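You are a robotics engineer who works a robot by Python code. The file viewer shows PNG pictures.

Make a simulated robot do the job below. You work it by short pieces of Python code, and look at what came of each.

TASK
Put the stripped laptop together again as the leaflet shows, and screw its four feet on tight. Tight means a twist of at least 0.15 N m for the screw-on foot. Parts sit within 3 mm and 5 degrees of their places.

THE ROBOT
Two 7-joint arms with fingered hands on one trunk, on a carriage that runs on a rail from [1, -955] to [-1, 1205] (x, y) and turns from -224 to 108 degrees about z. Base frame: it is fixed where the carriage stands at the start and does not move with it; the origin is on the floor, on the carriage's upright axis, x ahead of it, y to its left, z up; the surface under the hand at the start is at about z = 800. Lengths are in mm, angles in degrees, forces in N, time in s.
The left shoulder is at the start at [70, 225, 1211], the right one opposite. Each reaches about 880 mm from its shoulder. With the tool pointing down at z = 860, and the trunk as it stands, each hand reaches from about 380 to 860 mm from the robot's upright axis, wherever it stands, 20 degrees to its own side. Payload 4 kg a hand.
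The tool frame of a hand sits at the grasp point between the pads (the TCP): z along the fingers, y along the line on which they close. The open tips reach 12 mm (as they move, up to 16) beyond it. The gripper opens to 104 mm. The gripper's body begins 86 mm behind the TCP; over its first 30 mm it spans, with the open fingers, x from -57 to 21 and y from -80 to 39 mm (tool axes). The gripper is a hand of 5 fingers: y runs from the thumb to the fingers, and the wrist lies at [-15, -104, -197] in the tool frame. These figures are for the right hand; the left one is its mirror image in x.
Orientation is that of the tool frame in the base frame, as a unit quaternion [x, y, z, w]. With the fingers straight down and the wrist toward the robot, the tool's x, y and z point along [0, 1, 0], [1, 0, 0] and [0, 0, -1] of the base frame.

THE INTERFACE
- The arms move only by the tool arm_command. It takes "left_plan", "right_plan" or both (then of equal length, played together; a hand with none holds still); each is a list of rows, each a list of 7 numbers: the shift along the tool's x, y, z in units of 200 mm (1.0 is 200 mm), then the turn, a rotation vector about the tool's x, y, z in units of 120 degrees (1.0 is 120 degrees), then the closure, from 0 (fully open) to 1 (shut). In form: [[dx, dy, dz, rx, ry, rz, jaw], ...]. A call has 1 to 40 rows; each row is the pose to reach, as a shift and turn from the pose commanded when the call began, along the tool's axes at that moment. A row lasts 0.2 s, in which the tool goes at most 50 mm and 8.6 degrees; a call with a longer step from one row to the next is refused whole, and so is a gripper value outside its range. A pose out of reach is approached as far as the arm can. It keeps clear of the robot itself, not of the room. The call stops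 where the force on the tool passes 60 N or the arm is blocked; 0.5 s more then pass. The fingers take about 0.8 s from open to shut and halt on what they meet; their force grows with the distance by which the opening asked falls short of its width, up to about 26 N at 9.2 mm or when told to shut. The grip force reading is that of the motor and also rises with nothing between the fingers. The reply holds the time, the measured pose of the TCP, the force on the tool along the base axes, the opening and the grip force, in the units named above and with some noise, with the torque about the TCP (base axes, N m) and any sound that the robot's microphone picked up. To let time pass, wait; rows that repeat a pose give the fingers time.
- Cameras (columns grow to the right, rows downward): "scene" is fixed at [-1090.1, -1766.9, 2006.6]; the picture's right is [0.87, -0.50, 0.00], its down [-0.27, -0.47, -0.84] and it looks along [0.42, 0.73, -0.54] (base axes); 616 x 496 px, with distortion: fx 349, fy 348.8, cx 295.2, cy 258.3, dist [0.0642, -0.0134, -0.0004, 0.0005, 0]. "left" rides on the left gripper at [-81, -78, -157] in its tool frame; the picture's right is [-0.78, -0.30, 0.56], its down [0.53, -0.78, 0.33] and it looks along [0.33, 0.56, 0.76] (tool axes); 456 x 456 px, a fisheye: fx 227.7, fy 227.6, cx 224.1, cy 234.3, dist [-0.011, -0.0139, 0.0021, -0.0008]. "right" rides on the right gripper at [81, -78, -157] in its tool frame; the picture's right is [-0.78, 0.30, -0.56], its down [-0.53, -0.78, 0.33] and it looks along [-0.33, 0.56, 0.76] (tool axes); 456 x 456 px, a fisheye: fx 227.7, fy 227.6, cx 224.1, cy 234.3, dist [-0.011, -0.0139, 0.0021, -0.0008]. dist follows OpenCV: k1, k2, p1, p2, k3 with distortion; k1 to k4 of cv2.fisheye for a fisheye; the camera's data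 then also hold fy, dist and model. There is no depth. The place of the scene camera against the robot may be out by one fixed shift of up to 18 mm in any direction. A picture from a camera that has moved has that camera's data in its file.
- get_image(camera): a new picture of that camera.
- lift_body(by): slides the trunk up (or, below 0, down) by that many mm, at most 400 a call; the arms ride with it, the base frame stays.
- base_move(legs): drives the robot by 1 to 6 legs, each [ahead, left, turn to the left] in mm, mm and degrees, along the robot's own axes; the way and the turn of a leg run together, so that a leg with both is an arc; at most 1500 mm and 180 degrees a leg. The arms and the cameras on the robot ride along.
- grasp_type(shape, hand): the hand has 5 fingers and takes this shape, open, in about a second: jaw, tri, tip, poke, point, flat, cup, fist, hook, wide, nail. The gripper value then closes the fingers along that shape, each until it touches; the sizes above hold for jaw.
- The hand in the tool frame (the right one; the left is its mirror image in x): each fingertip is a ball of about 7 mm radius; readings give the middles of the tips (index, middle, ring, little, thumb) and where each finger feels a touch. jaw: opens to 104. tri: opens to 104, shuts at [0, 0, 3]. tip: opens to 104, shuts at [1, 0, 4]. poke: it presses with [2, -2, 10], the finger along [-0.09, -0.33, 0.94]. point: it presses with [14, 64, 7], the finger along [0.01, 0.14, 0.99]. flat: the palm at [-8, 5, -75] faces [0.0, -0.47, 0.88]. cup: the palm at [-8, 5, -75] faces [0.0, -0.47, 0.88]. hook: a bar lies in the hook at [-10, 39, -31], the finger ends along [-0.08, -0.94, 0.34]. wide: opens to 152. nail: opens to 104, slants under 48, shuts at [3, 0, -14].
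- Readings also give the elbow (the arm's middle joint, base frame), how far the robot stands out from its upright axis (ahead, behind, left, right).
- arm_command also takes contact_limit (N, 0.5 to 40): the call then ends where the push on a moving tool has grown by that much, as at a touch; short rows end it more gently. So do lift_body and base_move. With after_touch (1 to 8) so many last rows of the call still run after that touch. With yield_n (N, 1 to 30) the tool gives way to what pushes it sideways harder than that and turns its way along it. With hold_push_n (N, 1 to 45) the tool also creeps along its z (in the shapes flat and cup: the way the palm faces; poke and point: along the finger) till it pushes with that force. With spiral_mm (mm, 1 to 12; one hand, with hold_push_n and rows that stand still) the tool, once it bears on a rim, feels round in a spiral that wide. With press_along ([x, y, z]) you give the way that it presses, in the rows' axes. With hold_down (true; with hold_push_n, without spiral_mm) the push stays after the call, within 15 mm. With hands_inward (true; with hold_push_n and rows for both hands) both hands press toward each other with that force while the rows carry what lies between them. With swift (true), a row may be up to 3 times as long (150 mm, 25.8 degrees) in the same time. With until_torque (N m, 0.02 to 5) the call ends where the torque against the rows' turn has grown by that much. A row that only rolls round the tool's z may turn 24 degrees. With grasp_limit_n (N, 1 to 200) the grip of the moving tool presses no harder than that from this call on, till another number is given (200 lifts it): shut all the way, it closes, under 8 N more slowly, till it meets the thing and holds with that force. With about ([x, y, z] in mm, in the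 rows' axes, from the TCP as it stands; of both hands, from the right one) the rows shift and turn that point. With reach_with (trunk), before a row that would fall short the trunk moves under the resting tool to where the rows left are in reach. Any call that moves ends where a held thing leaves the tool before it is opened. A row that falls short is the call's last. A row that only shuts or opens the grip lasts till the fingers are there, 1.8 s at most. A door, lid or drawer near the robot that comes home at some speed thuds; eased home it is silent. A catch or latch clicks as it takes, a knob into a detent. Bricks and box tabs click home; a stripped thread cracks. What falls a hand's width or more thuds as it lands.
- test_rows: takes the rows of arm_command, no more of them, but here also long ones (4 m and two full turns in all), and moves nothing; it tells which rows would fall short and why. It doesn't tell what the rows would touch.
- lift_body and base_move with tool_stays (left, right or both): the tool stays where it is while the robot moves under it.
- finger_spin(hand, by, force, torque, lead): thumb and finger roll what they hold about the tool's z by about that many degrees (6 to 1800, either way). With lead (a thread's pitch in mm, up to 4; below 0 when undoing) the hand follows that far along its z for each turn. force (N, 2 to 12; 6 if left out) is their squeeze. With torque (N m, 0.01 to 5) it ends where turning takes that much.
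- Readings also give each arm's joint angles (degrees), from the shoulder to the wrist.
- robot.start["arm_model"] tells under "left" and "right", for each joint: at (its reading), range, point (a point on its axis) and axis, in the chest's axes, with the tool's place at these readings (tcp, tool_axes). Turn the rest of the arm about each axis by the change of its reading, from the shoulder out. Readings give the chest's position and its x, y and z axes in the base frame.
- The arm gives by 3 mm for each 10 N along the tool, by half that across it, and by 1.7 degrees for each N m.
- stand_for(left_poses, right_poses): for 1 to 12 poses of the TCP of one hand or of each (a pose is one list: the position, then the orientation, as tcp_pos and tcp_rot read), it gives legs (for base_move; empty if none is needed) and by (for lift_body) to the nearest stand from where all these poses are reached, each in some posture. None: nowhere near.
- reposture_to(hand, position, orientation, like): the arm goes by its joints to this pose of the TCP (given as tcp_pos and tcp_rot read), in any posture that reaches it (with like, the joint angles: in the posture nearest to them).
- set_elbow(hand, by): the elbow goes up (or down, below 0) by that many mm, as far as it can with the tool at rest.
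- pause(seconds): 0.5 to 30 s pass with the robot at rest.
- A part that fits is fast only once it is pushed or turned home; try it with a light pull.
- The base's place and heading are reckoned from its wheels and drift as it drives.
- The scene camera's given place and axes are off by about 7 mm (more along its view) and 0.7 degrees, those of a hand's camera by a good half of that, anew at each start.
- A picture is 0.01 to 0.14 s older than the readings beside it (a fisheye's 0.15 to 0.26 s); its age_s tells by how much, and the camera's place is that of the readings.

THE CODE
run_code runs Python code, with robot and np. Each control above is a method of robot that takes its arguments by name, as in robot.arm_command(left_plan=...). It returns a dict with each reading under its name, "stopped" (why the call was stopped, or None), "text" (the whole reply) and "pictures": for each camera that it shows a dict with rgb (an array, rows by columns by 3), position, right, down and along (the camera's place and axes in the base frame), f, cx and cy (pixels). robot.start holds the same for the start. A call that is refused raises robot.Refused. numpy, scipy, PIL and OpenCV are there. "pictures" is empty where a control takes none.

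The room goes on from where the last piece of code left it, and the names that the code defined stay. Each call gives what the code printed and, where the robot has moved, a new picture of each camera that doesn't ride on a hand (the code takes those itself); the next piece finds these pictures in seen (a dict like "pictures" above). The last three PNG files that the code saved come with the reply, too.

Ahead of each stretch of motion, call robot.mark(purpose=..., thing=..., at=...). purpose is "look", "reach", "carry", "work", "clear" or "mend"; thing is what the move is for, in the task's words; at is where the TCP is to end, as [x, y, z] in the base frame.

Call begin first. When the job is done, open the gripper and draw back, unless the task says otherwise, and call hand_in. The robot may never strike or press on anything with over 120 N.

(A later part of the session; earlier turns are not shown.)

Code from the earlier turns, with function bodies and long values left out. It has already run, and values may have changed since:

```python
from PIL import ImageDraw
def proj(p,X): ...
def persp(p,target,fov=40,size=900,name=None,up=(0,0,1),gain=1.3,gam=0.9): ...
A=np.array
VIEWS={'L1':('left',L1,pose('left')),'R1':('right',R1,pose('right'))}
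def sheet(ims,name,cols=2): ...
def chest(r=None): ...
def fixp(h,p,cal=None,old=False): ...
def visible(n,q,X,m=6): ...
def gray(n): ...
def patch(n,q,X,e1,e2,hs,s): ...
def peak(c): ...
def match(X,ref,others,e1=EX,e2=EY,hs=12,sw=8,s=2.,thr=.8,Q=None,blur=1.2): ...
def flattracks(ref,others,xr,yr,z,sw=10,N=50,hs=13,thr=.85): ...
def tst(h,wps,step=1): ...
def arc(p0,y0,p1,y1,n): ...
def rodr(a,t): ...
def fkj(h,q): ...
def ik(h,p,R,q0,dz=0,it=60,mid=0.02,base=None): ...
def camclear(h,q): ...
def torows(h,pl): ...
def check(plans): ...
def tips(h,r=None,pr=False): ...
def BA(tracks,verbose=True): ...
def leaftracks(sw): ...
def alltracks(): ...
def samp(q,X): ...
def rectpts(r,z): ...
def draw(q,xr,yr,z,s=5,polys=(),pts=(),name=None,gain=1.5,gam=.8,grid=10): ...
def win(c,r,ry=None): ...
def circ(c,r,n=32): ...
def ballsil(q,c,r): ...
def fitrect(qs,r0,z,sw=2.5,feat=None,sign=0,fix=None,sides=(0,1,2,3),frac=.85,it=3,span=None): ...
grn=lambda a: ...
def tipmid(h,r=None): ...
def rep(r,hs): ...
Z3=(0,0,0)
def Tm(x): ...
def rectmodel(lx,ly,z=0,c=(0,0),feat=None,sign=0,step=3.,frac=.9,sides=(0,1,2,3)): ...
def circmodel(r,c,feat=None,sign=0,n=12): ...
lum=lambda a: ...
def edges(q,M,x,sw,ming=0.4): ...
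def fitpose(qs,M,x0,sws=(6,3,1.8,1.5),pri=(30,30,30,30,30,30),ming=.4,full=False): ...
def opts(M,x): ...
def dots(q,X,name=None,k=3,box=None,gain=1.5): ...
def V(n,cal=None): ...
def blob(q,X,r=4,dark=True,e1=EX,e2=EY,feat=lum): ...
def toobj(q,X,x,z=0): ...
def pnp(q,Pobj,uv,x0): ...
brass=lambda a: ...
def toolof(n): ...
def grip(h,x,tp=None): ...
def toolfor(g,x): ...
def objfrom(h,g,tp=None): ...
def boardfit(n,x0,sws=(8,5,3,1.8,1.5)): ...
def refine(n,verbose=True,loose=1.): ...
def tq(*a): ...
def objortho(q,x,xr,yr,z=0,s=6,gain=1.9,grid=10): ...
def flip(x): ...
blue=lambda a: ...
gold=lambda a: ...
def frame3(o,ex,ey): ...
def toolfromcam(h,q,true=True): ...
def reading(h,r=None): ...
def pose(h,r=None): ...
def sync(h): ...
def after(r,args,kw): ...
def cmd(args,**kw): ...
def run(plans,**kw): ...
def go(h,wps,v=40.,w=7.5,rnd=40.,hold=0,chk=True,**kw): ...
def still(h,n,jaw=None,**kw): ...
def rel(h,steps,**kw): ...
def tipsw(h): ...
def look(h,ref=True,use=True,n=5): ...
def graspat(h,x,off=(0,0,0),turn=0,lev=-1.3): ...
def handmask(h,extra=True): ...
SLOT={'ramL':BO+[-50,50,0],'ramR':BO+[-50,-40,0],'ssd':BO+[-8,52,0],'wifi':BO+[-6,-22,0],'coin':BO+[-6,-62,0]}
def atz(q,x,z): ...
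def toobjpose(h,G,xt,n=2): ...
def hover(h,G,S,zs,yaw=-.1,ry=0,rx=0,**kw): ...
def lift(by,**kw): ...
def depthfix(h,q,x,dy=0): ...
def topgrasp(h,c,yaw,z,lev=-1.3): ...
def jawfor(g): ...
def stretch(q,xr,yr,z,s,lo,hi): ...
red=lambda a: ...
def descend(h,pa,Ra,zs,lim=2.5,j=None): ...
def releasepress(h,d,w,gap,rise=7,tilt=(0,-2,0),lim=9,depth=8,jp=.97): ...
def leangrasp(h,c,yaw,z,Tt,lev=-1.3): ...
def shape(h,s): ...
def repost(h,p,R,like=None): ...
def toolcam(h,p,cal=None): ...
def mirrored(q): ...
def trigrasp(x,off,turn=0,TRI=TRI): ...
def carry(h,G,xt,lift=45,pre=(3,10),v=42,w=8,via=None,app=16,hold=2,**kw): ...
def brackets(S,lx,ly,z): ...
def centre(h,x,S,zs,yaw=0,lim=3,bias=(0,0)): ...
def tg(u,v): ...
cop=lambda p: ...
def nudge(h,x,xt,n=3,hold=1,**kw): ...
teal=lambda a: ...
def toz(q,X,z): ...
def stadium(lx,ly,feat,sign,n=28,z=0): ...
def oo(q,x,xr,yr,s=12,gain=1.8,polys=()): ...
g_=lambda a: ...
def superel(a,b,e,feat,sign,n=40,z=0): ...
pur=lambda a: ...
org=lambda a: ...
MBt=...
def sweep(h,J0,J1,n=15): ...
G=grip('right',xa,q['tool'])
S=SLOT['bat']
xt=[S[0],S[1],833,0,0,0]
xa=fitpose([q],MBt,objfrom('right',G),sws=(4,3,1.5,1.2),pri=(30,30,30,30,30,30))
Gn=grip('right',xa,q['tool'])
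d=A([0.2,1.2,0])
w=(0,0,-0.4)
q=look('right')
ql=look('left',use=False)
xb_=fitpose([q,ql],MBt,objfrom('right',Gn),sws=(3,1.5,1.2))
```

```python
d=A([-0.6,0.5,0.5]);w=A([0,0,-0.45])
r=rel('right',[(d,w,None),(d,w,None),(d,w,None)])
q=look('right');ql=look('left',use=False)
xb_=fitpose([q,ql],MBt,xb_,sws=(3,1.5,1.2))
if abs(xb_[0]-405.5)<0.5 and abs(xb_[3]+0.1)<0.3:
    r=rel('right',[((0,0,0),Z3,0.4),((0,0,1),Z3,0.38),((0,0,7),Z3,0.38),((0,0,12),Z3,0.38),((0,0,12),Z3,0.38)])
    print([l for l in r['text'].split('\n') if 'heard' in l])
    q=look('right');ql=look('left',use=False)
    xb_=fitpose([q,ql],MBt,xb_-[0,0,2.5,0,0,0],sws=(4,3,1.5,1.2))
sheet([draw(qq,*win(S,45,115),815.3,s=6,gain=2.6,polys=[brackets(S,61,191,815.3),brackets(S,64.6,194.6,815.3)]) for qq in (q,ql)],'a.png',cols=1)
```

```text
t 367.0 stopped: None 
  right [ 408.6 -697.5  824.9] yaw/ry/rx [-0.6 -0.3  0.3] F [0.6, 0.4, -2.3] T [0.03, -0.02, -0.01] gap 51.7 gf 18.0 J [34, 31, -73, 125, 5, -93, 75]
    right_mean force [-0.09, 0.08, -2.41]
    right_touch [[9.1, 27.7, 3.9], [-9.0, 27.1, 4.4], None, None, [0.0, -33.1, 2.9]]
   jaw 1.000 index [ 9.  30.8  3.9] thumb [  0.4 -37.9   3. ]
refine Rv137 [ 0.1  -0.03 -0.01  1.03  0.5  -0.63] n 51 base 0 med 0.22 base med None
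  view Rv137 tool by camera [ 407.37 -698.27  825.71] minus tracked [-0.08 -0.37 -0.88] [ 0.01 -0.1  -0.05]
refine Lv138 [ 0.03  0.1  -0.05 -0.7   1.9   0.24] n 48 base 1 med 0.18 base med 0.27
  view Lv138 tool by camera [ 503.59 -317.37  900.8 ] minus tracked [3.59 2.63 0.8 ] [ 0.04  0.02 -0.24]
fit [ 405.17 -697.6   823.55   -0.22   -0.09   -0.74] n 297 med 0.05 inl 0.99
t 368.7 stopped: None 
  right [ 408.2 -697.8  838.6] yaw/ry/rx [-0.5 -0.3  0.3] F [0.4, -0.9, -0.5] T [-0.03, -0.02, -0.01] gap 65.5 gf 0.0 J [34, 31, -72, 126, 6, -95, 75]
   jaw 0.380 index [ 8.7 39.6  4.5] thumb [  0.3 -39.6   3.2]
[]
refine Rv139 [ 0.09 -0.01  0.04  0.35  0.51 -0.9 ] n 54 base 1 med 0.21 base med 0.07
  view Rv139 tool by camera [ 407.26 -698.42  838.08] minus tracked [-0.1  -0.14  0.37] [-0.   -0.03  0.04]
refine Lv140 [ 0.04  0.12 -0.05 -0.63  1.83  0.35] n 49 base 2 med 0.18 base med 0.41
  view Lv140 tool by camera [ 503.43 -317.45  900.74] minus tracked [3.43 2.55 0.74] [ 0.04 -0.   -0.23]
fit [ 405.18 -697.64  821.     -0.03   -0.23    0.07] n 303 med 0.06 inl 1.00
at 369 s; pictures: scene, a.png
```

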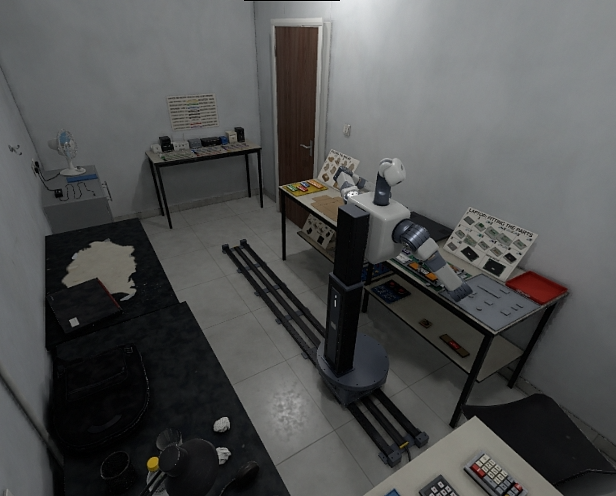

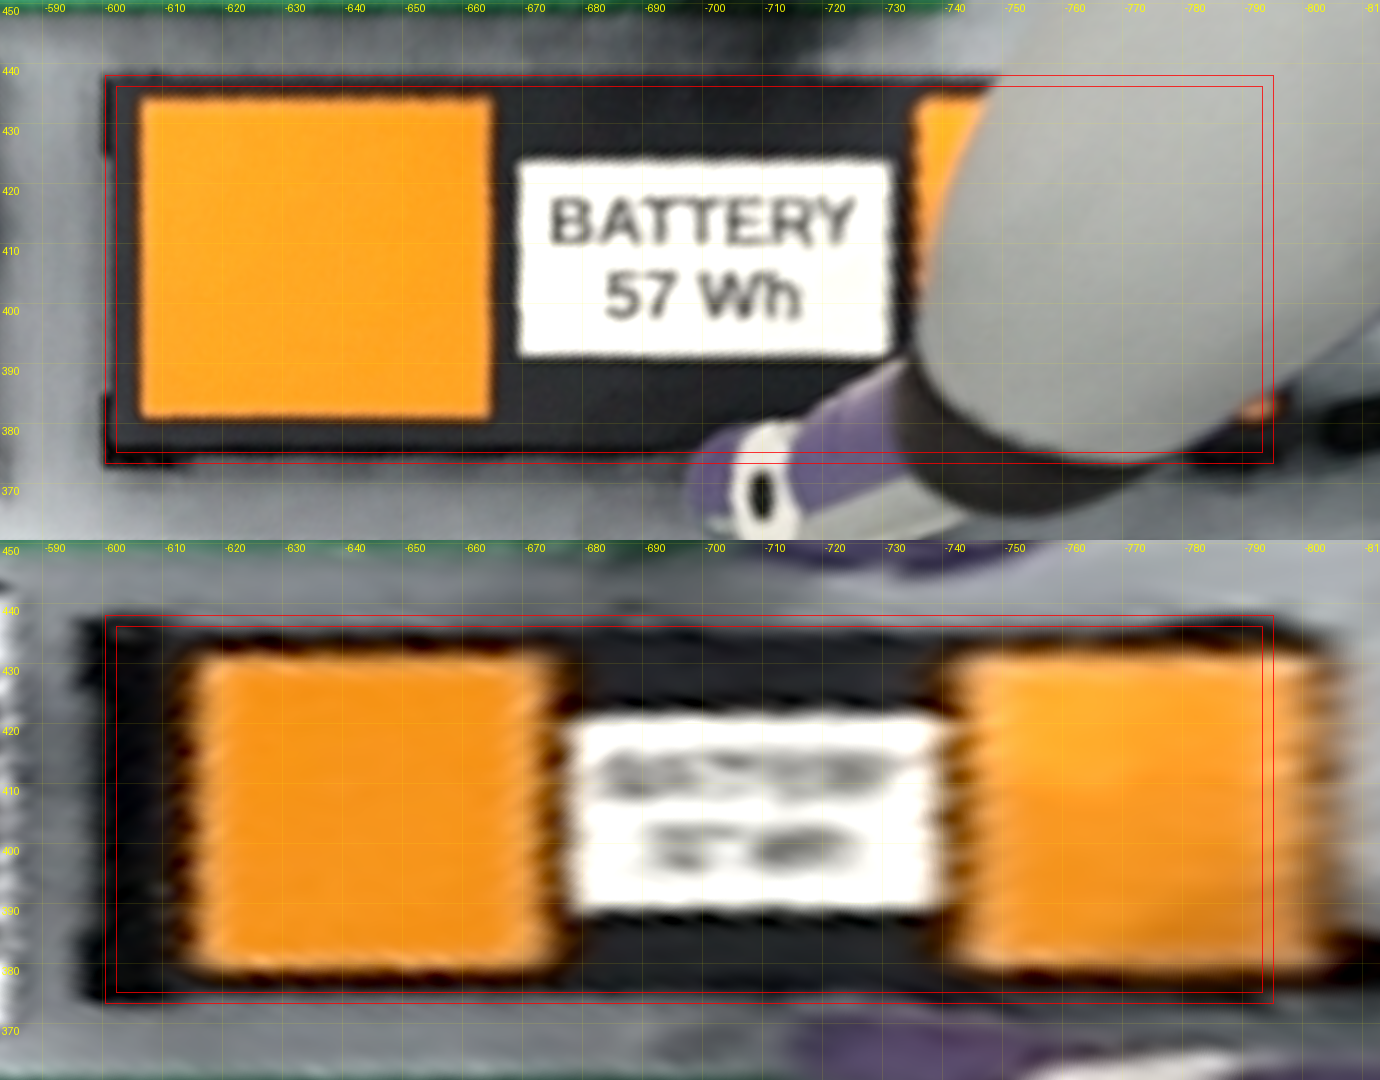

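```python
robot.mark(purpose='work',thing='battery',at=[406,-698,833])
r=rel('right',[((-1,0,0),Z3,0.6),((-1.5,0,0),Z3,0.7),((-1.5,0,0),Z3,0.7)])
r=rel('right',[((0,0,-z),Z3,None) for z in np.arange(2,15,1.7)],contact_limit=13)
print([l for l in r['text'].split('\n') if 'heard' in l])
cands=[]
for n in VIEWS:
    qq=V(n);uv=proj(qq,A([[700,-140,835],[700,-500,835],[930,-140,835],[930,-500,835.]]));ok=(np.hypot(uv[:,0]-qq['cx'],uv[:,1]-qq['cy'])<232)
    if ok.sum()>=2: cands.append((n,int(ok.sum()),np.round(qq['position']).tolist()))
print(cands)
```

```text
t 370.5 stopped: None 
  right [ 407.5 -696.8  838.2] yaw/ry/rx [-0.5 -0.3  0.3] F [-0.2, 0.3, -0.3] T [0.01, -0.01, 0.02] gap 30.4 gf 0.0 J [34, 31, -72, 126, 6, -95, 75]
   jaw 0.700 index [ 8.4 23.   4.4] thumb [ -0.2 -23.9   2.9]
t 372.3 stopped: stopped in row 7 (right hand): the force on the tool changed by as much as was asked; the commanded pose now lies on the row's line, as far along as the tool got 
  right [ 406.9 -699.2  834.1] yaw/ry/rx [-0.5 -0.2  0.3] F [-0.6, -0.4, 1.2] T [-0.01, 0.01, -0.01] gap 32.8 gf 0.1 J [34, 31, -72, 126, 6, -95, 75]
    right_touch [None, None, None, None, [4.0, -26.9, 12.1]]
   jaw 0.700 index [ 8.4 23.   4.4] thumb [ -0.2 -23.9   2.9]
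[]
[('L1', 4, [477.0, -798.0, 1298.0]), ('LA', 4, [584.0, -914.0, 1137.0]), ('LB', 4, [640.0, -845.0, 1065.0]), ('L0', 4, [480.0, -153.0, 1298.0]), ('R0', 4, [343.0, -350.0, 1189.0]), ('LC', 4, [640.0, -844.0, 1166.0]), ('LD', 3, [442.0, -452.0, 1090.0]), ('LH', 4, [492.0, -700.0, 982.0]), ('LI', 4, [306.0, -687.0, 966.0]), ('Lv1', 4, [316.0, -89.0, 980.0]), ('Lv2', 4, [311.0, -104.0, 961.0]), ('Lv3', 4, [392.0, -747.0, 976.0]), ('Lv4', 4, [397.0, -748.0, 974.0]), ('Lv5', 4, [410.0, -681.0, 1007.0]), ('Lv6', 4, [380.0, -740.0, 966.0]), ('Lv7', 3, [477.0, 11.0, 941.0]), ('Lv8', 3, [480.0, 9.0, 926.0]), ('Lv9', 4, [403.0, -664.0, 977.0]), ('Lv10', 4, [392.0, -664.0, 967.0]), ('Lv11', 4, [402.0, -535.0, 975.0]), ('Lv12', 4, [313.0, -392.0, 1043.0]), ('Lv13', 4, [271.0, -312.0, 968.0]), ('Lv14', 4, [269.0, -312.0, 951.0]), ('Lv15', 4, [444.0, -664.0, 973.0]), ('Lv16', 4, [443.0, -662.0, 969.0]), ('Lv17', 4, [434.0, -662.0, 973.0]), ('Lv18', 4, [434.0, -663.0, 967.0]), ('Lv19', 4, [462.0, -546.0, 973.0]), ('Lv20', 4, [462.0, -547.0, 963.0]), ('Lv21', 4, [462.0, -546.0, 963.0]), ('Lv22', 4, [439.0, -778.0, 972.0]), ('Lv23', 4, [443.0, -777.0, 968.0]), ('Lv24', 4, [437.0, -777.0, 966.0]), ('Lv28', 2, [424.0, -582.0, 959.0]), ('Lv30', 2, [422.0, -582.0, 965.0]), ('Lv31', 2, [422.0, -578.0, 953.0]), ('Rv32', 4, [366.0, -941.0, 993.0]), ('Lv33', 4, [407.0, -261.0, 1059.0]), ('Rv34', 4, [360.0, -938.0, 963.0]), ('Lv43', 4, [407.0, -261.0, 1059.0]), ('Rv48', 4, [481.0, -553.0, 980.0]), ('Lv49', 4, [407.0, -262.0, 1060.0]), ('Rv50', 4, [482.0, -552.0, 978.0]), ('Lv51', 4, [406.0, -262.0, 1060.0]), ('Rv52', 4, [480.0, -553.0, 978.0]), ('Lv53', 4, [406.0, -262.0, 1060.0]), ('Rv54', 4, [473.0, -561.0, 989.0]), ('Lv55', 4, [406.0, -261.0, 1060.0]), ('Rv56', 4, [468.0, -562.0, 979.0]), ('Lv57',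 4, [406.0, -262.0, 1060.0]), ('Rv63', 2, [515.0, -562.0, 1002.0]), ('Lv64', 4, [407.0, -262.0, 1060.0]), ('Rv65', 2, [513.0, -561.0, 989.0]), ('Lv66', 4, [406.0, -262.0, 1060.0]), ('Rv67', 2, [515.0, -561.0, 982.0]), ('Lv68', 4, [406.0, -262.0, 1060.0]), ('Lv69', 4, [406.0, -262.0, 1060.0]), ('Rv70', 2, [515.0, -562.0, 995.0]), ('Rv75', 4, [488.0, -739.0, 979.0]), ('Lv76', 4, [406.0, -262.0, 1060.0]), ('Rv77', 4, [488.0, -737.0, 974.0]), ('Rv78', 4, [486.0, -738.0, 969.0]), ('Rv79', 4, [486.0, -746.0, 970.0]), ('Rv80', 4, [348.0, -1154.0, 961.0]), ('Rv81', 4, [347.0, -1151.0, 945.0]), ('Rv82', 4, [488.0, -658.0, 967.0]), ('Rv83', 4, [490.0, -662.0, 964.0]), ('Rv84', 4, [490.0, -662.0, 966.0]), ('Rv87', 2, [416.0, -411.0, 968.0]), ('Lv88', 4, [406.0, -263.0, 1061.0]), ('Rv89', 2, [411.0, -408.0, 959.0]), ('Lv90', 4, [407.0, -263.0, 1060.0]), ('Rv91', 2, [412.0, -406.0, 957.0]), ('Lv92', 4, [407.0, -262.0, 1060.0]), ('Rv93', 2, [413.0, -406.0, 957.0]), ('Lv94', 4, [406.0, -262.0, 1060.0]), ('Rv95', 2, [413.0, -407.0, 958.0]), ('Lv96', 4, [406.0, -262.0, 1060.0]), ('Rv97', 2, [414.0, -410.0, 960.0]), ('Lv98', 4, [405.0, -262.0, 1059.0]), ('Rv99', 2, [405.0, -408.0, 953.0]), ('Lv100', 4, [407.0, -261.0, 1059.0]), ('Rv101', 3, [405.0, -408.0, 966.0]), ('Lv102', 4, [407.0, -261.0, 1059.0]), ('Rv103', 3, [407.0, -410.0, 959.0]), ('Lv104', 4, [407.0, -261.0, 1059.0]), ('Rv105', 3, [407.0, -409.0, 960.0]), ('Rv106', 2, [310.0, -1172.0, 983.0]), ('Lv107', 4, [407.0, -261.0, 1059.0]), ('Rv108', 3, [308.0, -1181.0, 959.0]), ('Rv109', 2, [410.0, -713.0, 970.0]), ('Lv110', 4, [406.0, -262.0, 1060.0]), ('Rv111', 2, [419.0, -728.0, 974.0]), ('Lv112', 4, [407.0, -261.0, 1059.0]), ('Lv114', 4, [407.0, -261.0, 1059.0]), ('Rv115', 2, [408.0, -711.0, 969.0]), ('Lv116', 4, [407.0, -261.0, 1059.0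]), ('Rv117', 2, [338.0, -611.0, 980.0]), ('Rv118', 2, [339.0, -613.0, 966.0]), ('Rv119', 2, [339.0, -613.0, 982.0]), ('Lv121', 4, [407.0, -262.0, 1059.0]), ('Lv123', 4, [407.0, -261.0, 1059.0]), ('Lv125', 4, [407.0, -262.0, 1060.0]), ('Lv127', 4, [406.0, -262.0, 1059.0]), ('Rv131', 2, [335.0, -618.0, 982.0]), ('Lv132', 4, [407.0, -262.0, 1059.0]), ('Rv133', 2, [337.0, -623.0, 975.0]), ('Lv134', 4, [407.0, -261.0, 1059.0]), ('Rv135', 2, [339.0, -621.0, 973.0]), ('Lv136', 4, [407.0, -261.0, 1059.0]), ('Rv137', 2, [338.0, -620.0, 972.0]), ('Lv138', 4, [407.0, -261.0, 1059.0]), ('Rv139', 2, [338.0, -620.0, 984.0]), ('Lv140', 4, [407.0, -262.0, 1059.0])]
at 372 s; pictures: scene
```

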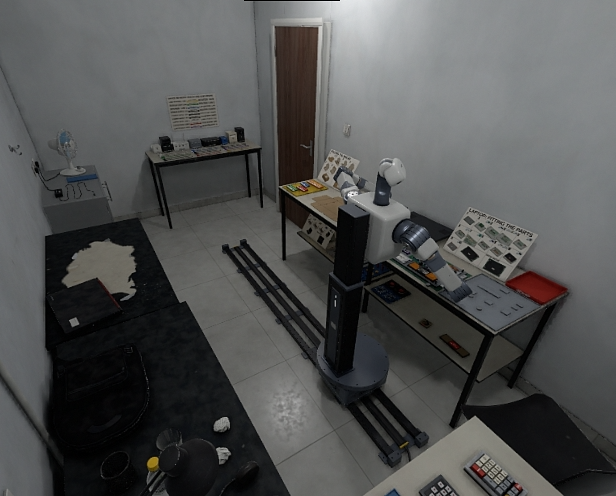

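```python
ims=[draw(V(n),(640,990),(-600,60),835,s=1.4,gain=3.2,grid=50) for n in ('L0','R0','L1','Lv140','Lv11','Lv12')]
sheet(ims,'a.png',cols=2)
ims=[persp(V(n),(780,-320,825),fov=f,size=900,gain=3).crop((0,200,900,700)) for n,f in (('Lv140',70),('Lv11',70),('Lv13',60),('Lv19',70),('Lv7',70),('Rv56',70))]
sheet(ims,'b.png',cols=2)
```

```text
at 372 s; pictures: a.png, b.png
```

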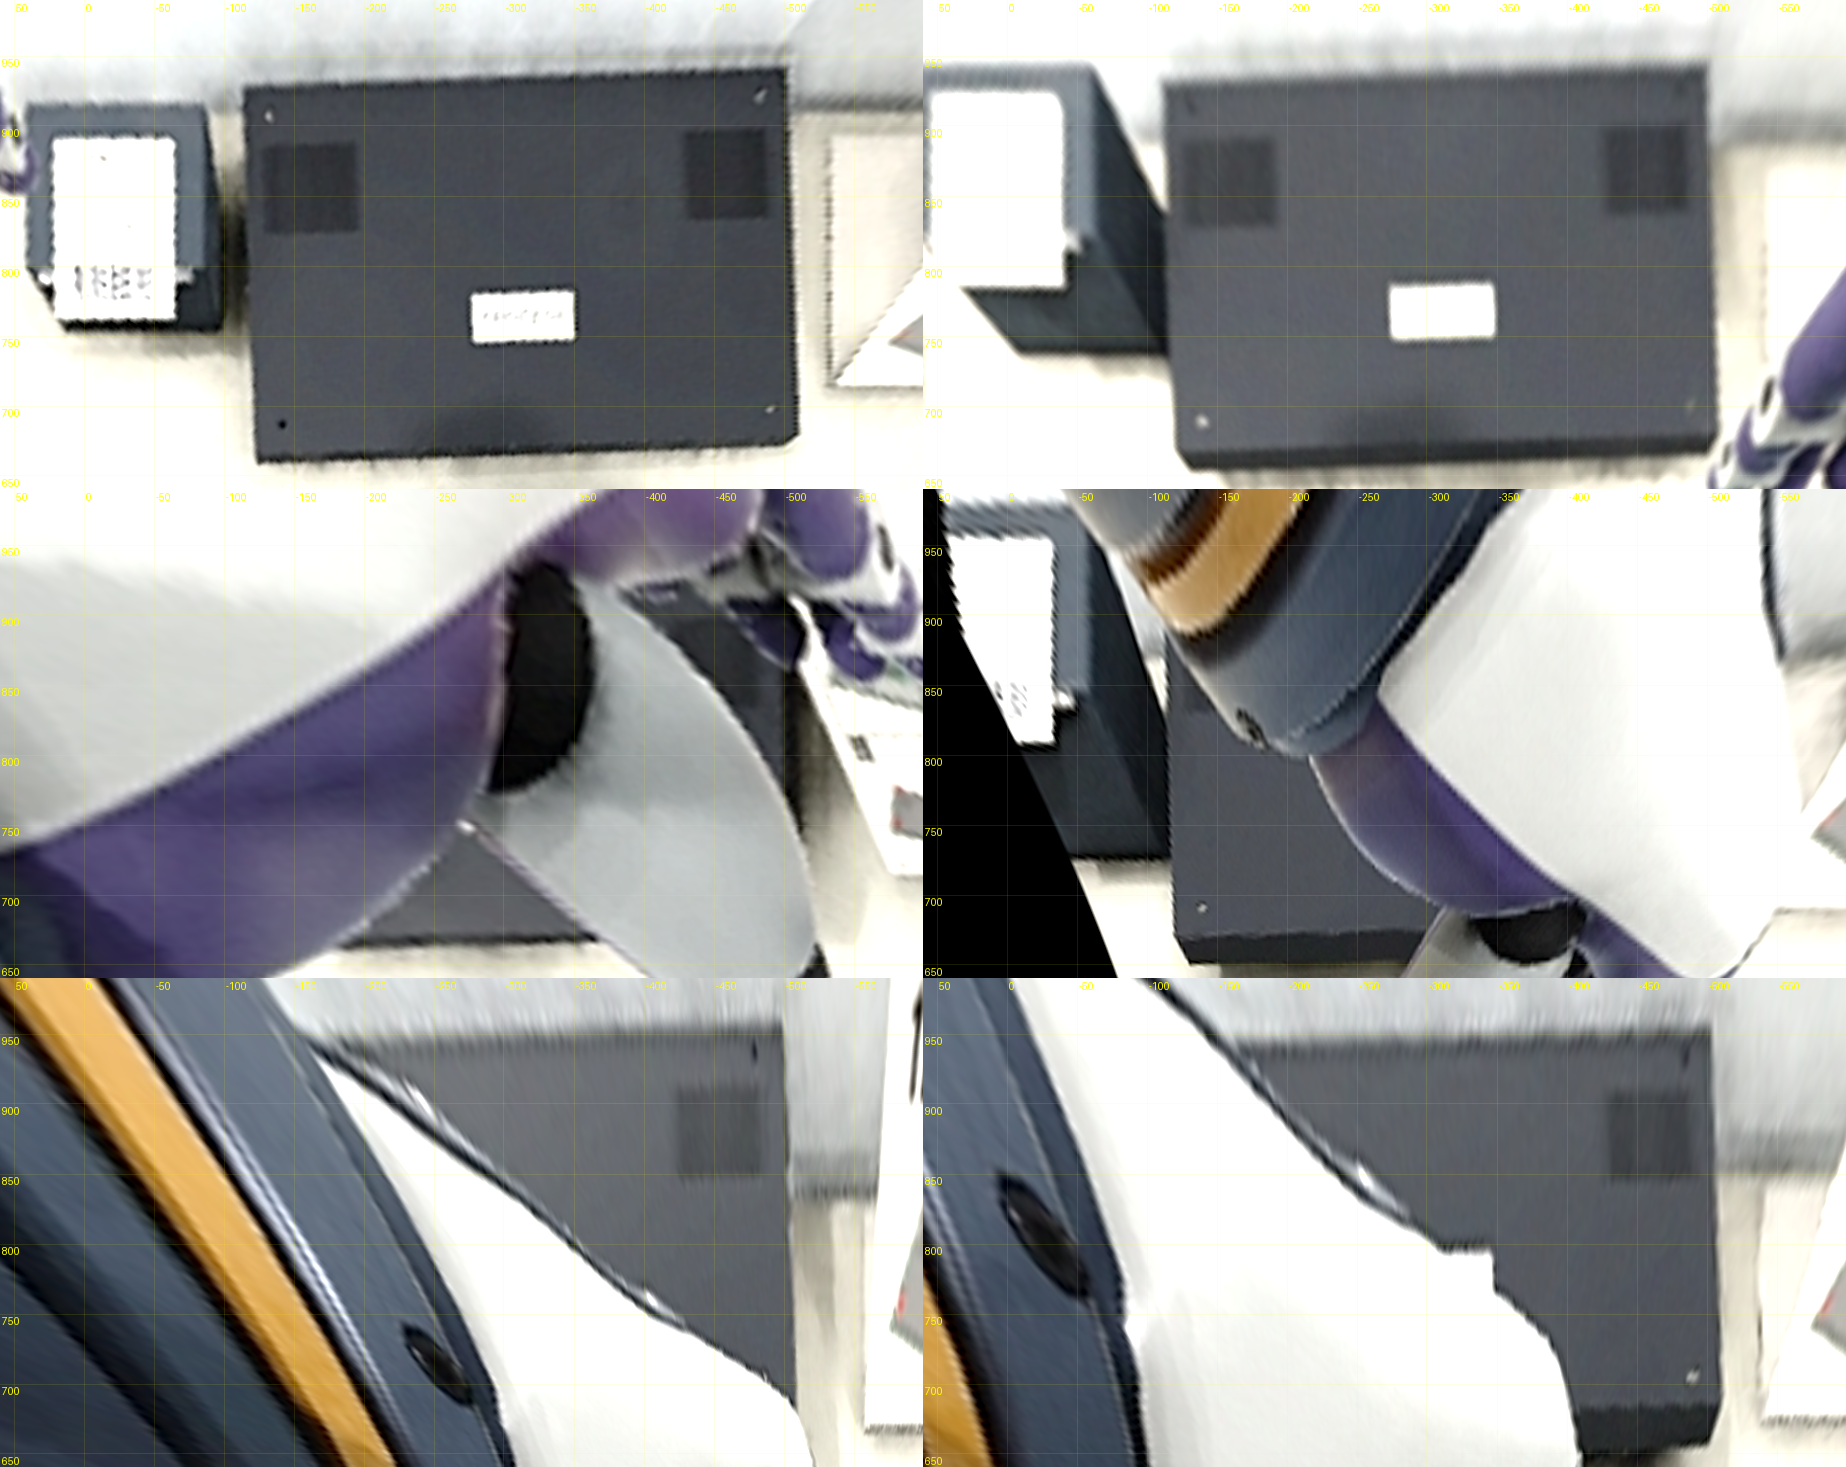

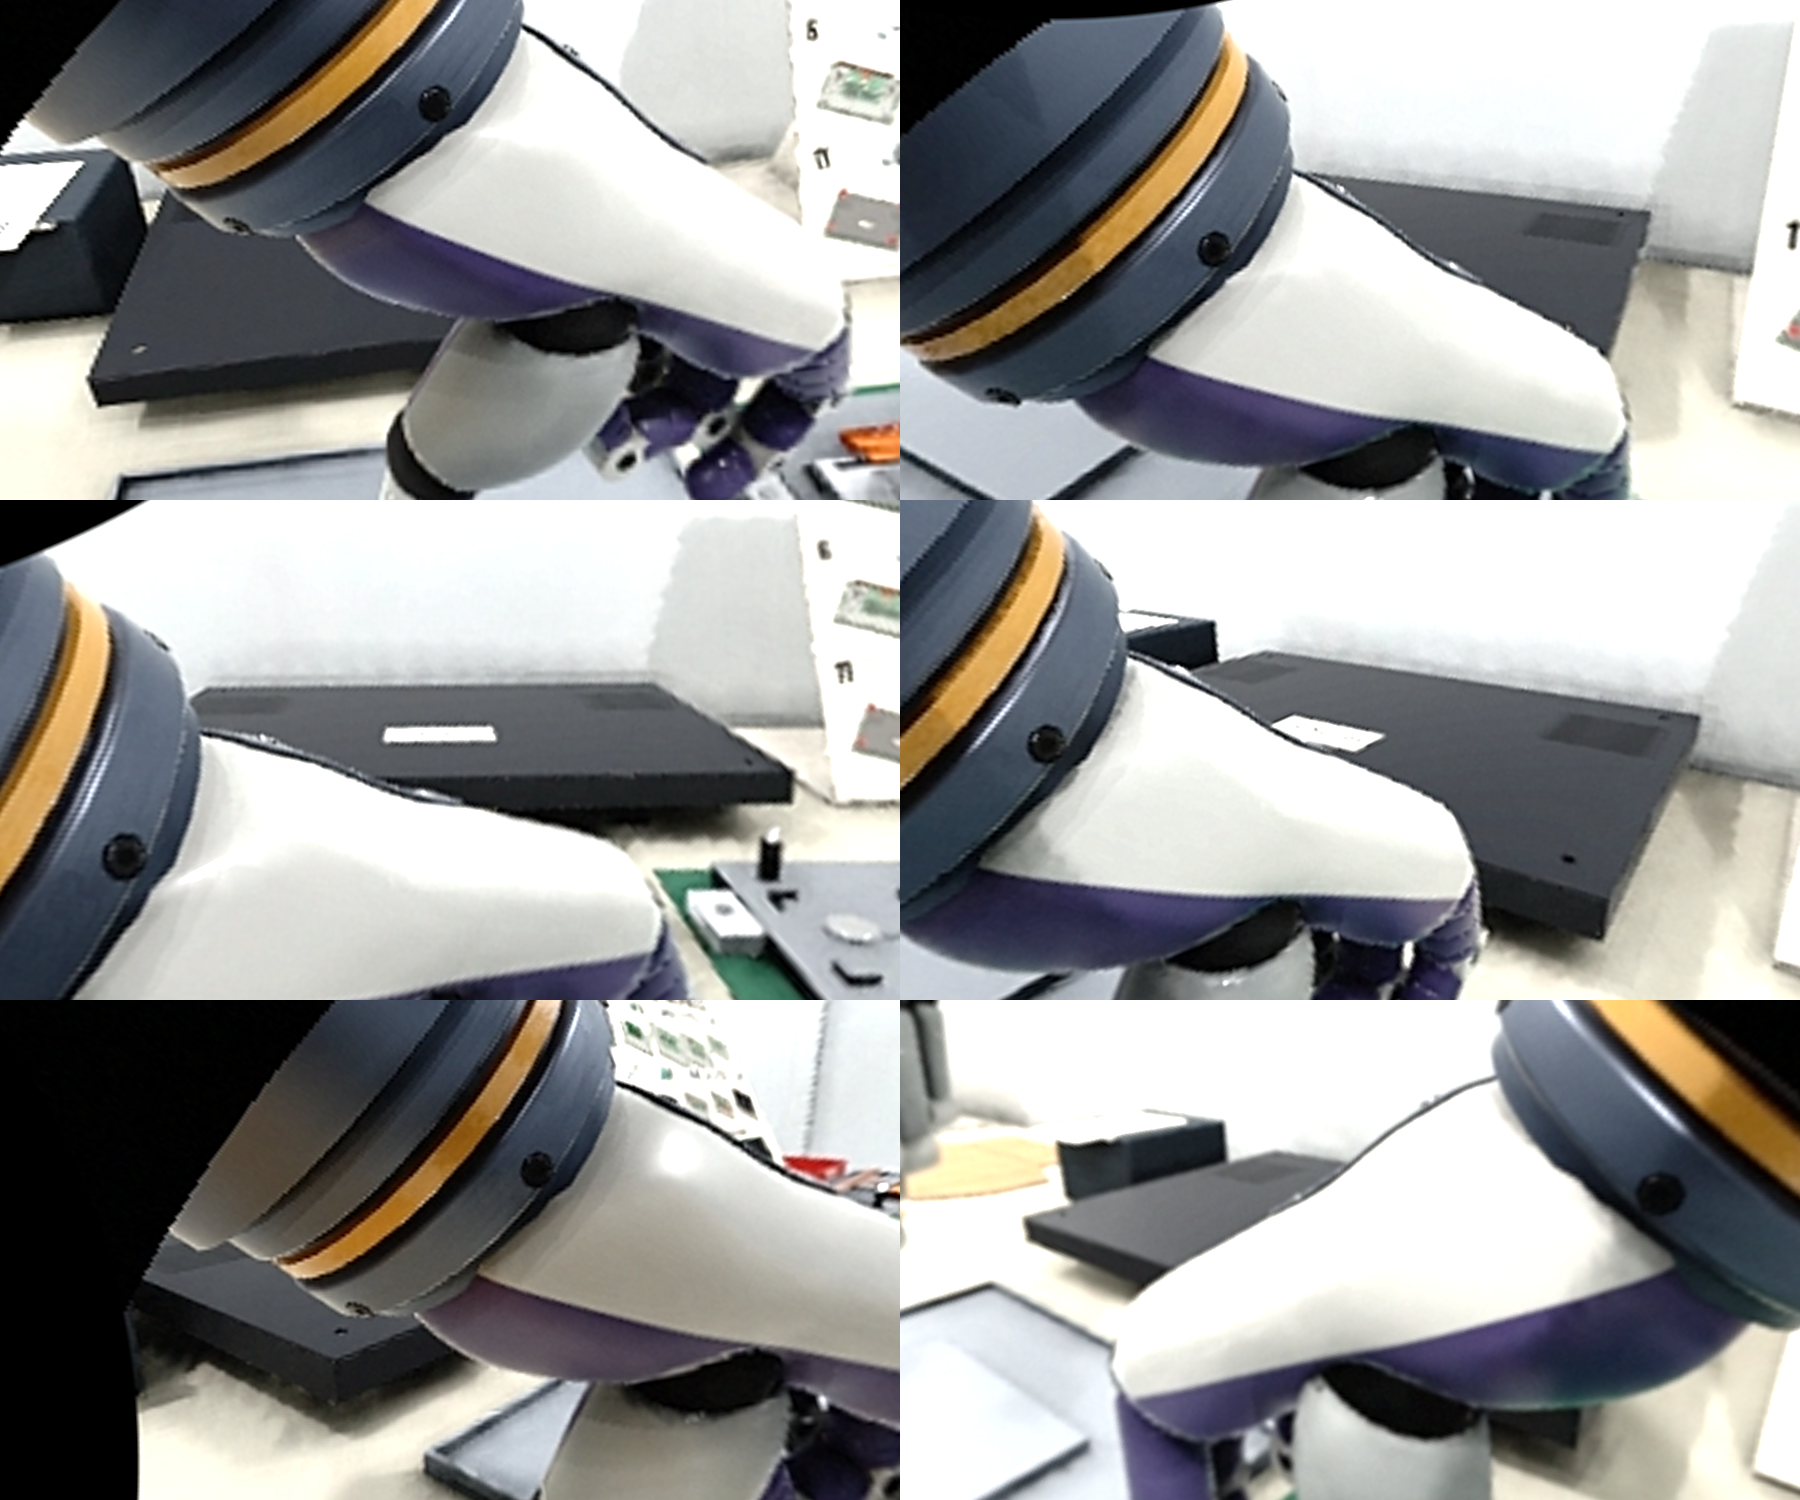

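```python
def panel(names,c,r,z,s=5,gain=3.5,name='a.png',cols=4):
    ims=[]
    for n in names:
        im=draw(V(n),*win(c,r),z,s=s,gain=gain);ImageDraw.Draw(im).text((5,im.height-14),n+str(np.round(V(n)['position'])),fill=(255,0,0));ims.append(im)
    sheet(ims,name,cols=cols)
panel(['L0','R0','Lv12','Lv13','Lv19','LB','LC','LD'],(690,-495),35,839,s=6,name='a.png')
panel(['L0','R0','Lv140','Lv7','Lv8','Rv56','Lv1','Lv2'],(680,-135),35,839,s=6,name='b.png')
```

```text
at 372 s; pictures: a.png, b.png
```

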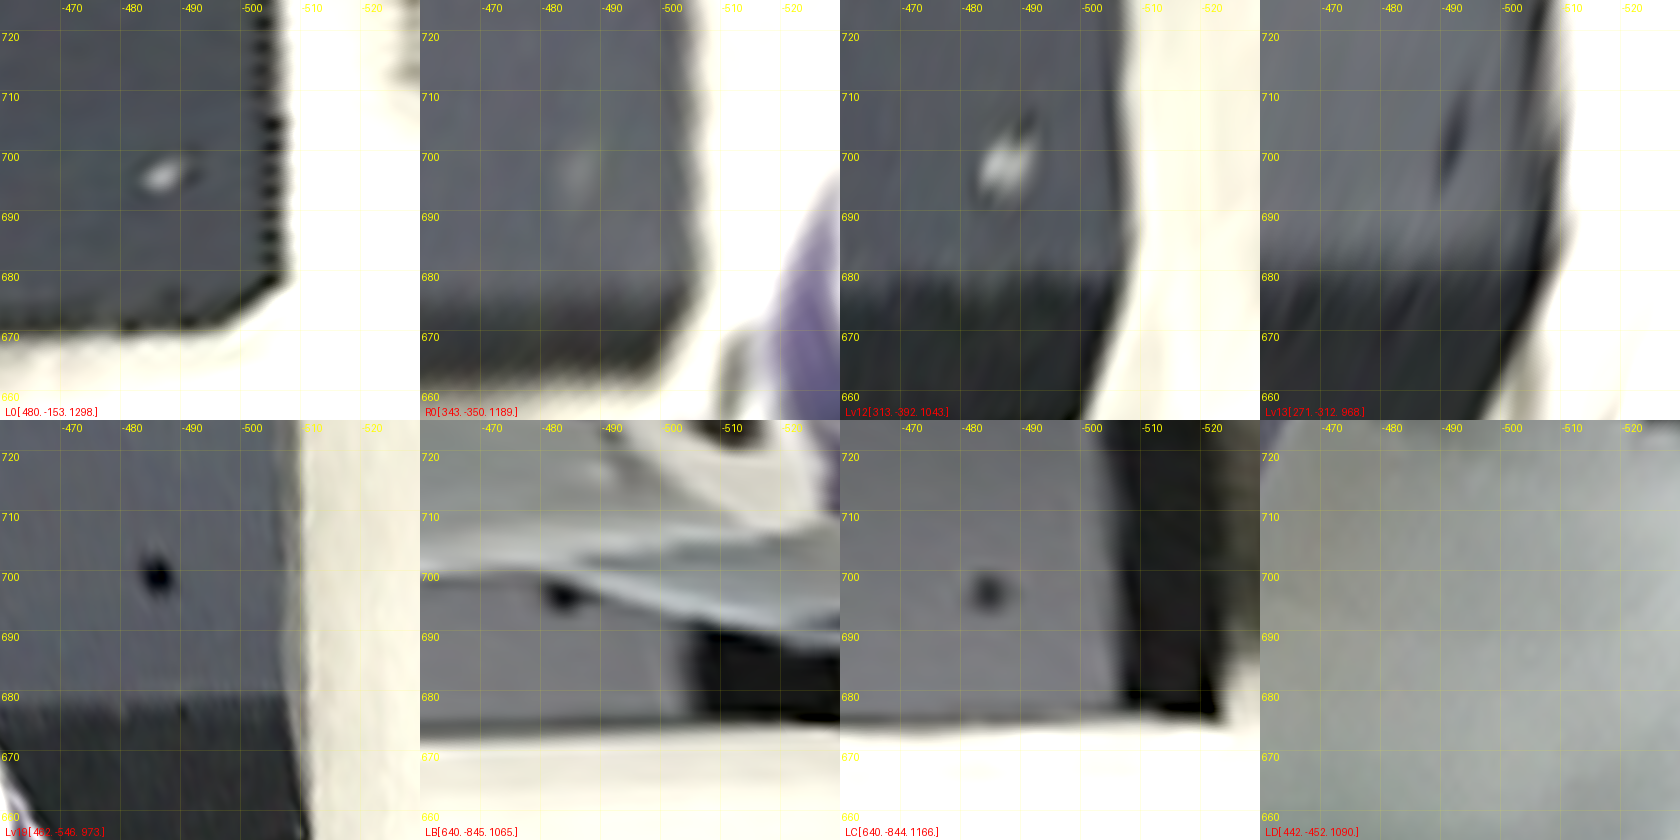

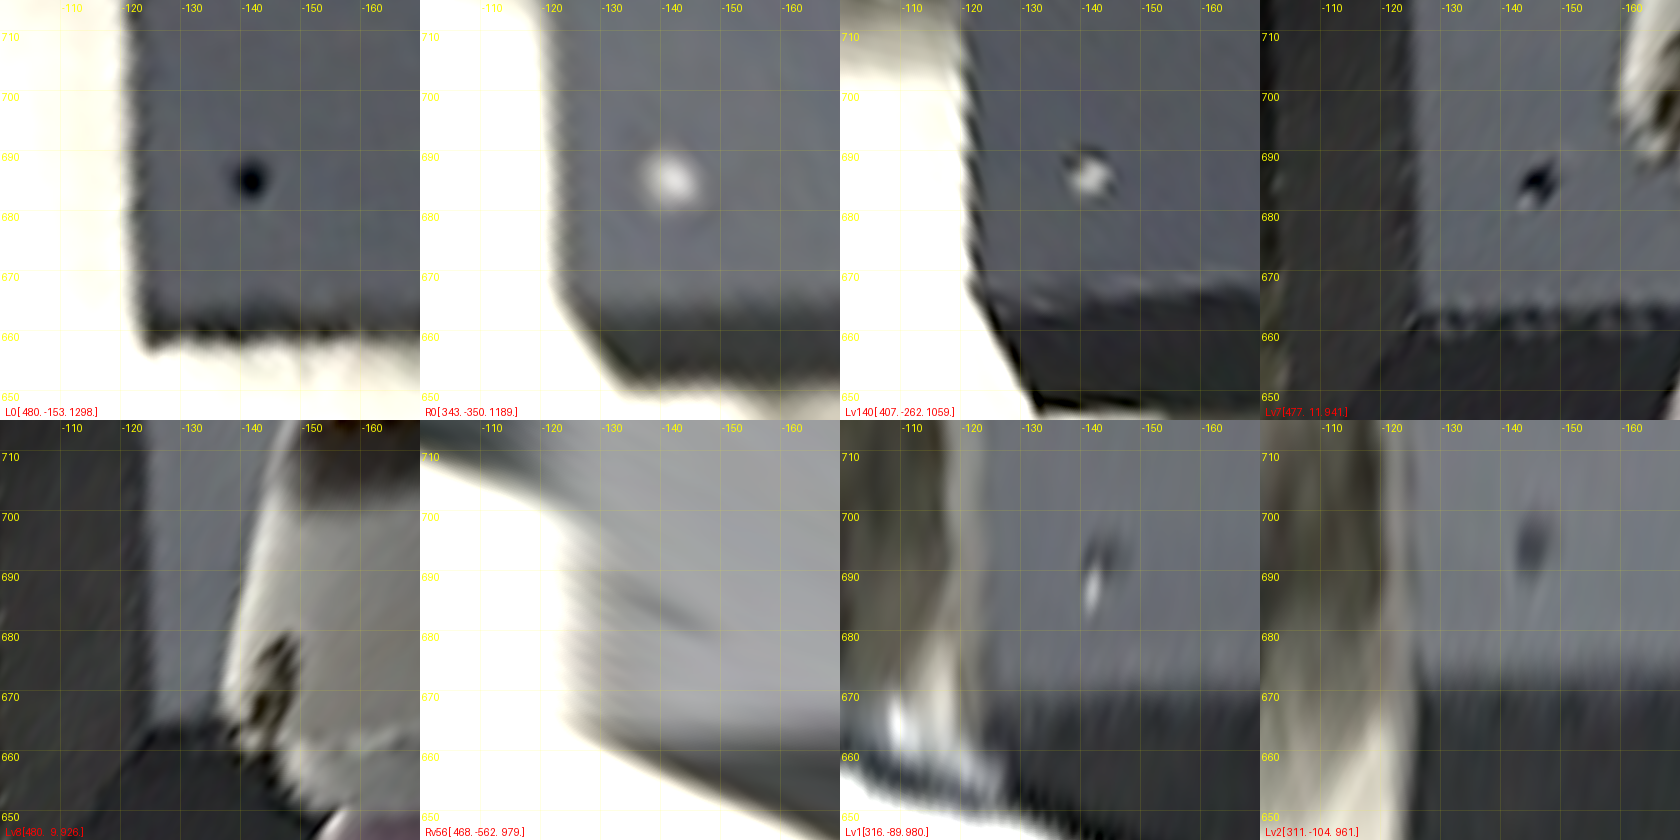

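```python
panel(['L0','R0','Lv140','Rv56','Lv1','LC'],(800,-80),75,800,s=3.6,name='a.png',cols=3,gain=2.5)
panel(['L0','R0','Lv140','Rv56','Lv1','LC'],(850,-50),90,880,s=3,name='b.png',cols=3,gain=2.5)
panel(['L0','R0','Lv12','Lv19','LC','Lv11'],(740,-550),45,800,s=6,name='c.png',cols=3,gain=1.3)
```

```text
at 372 s; pictures: a.png, b.png, c.png
```

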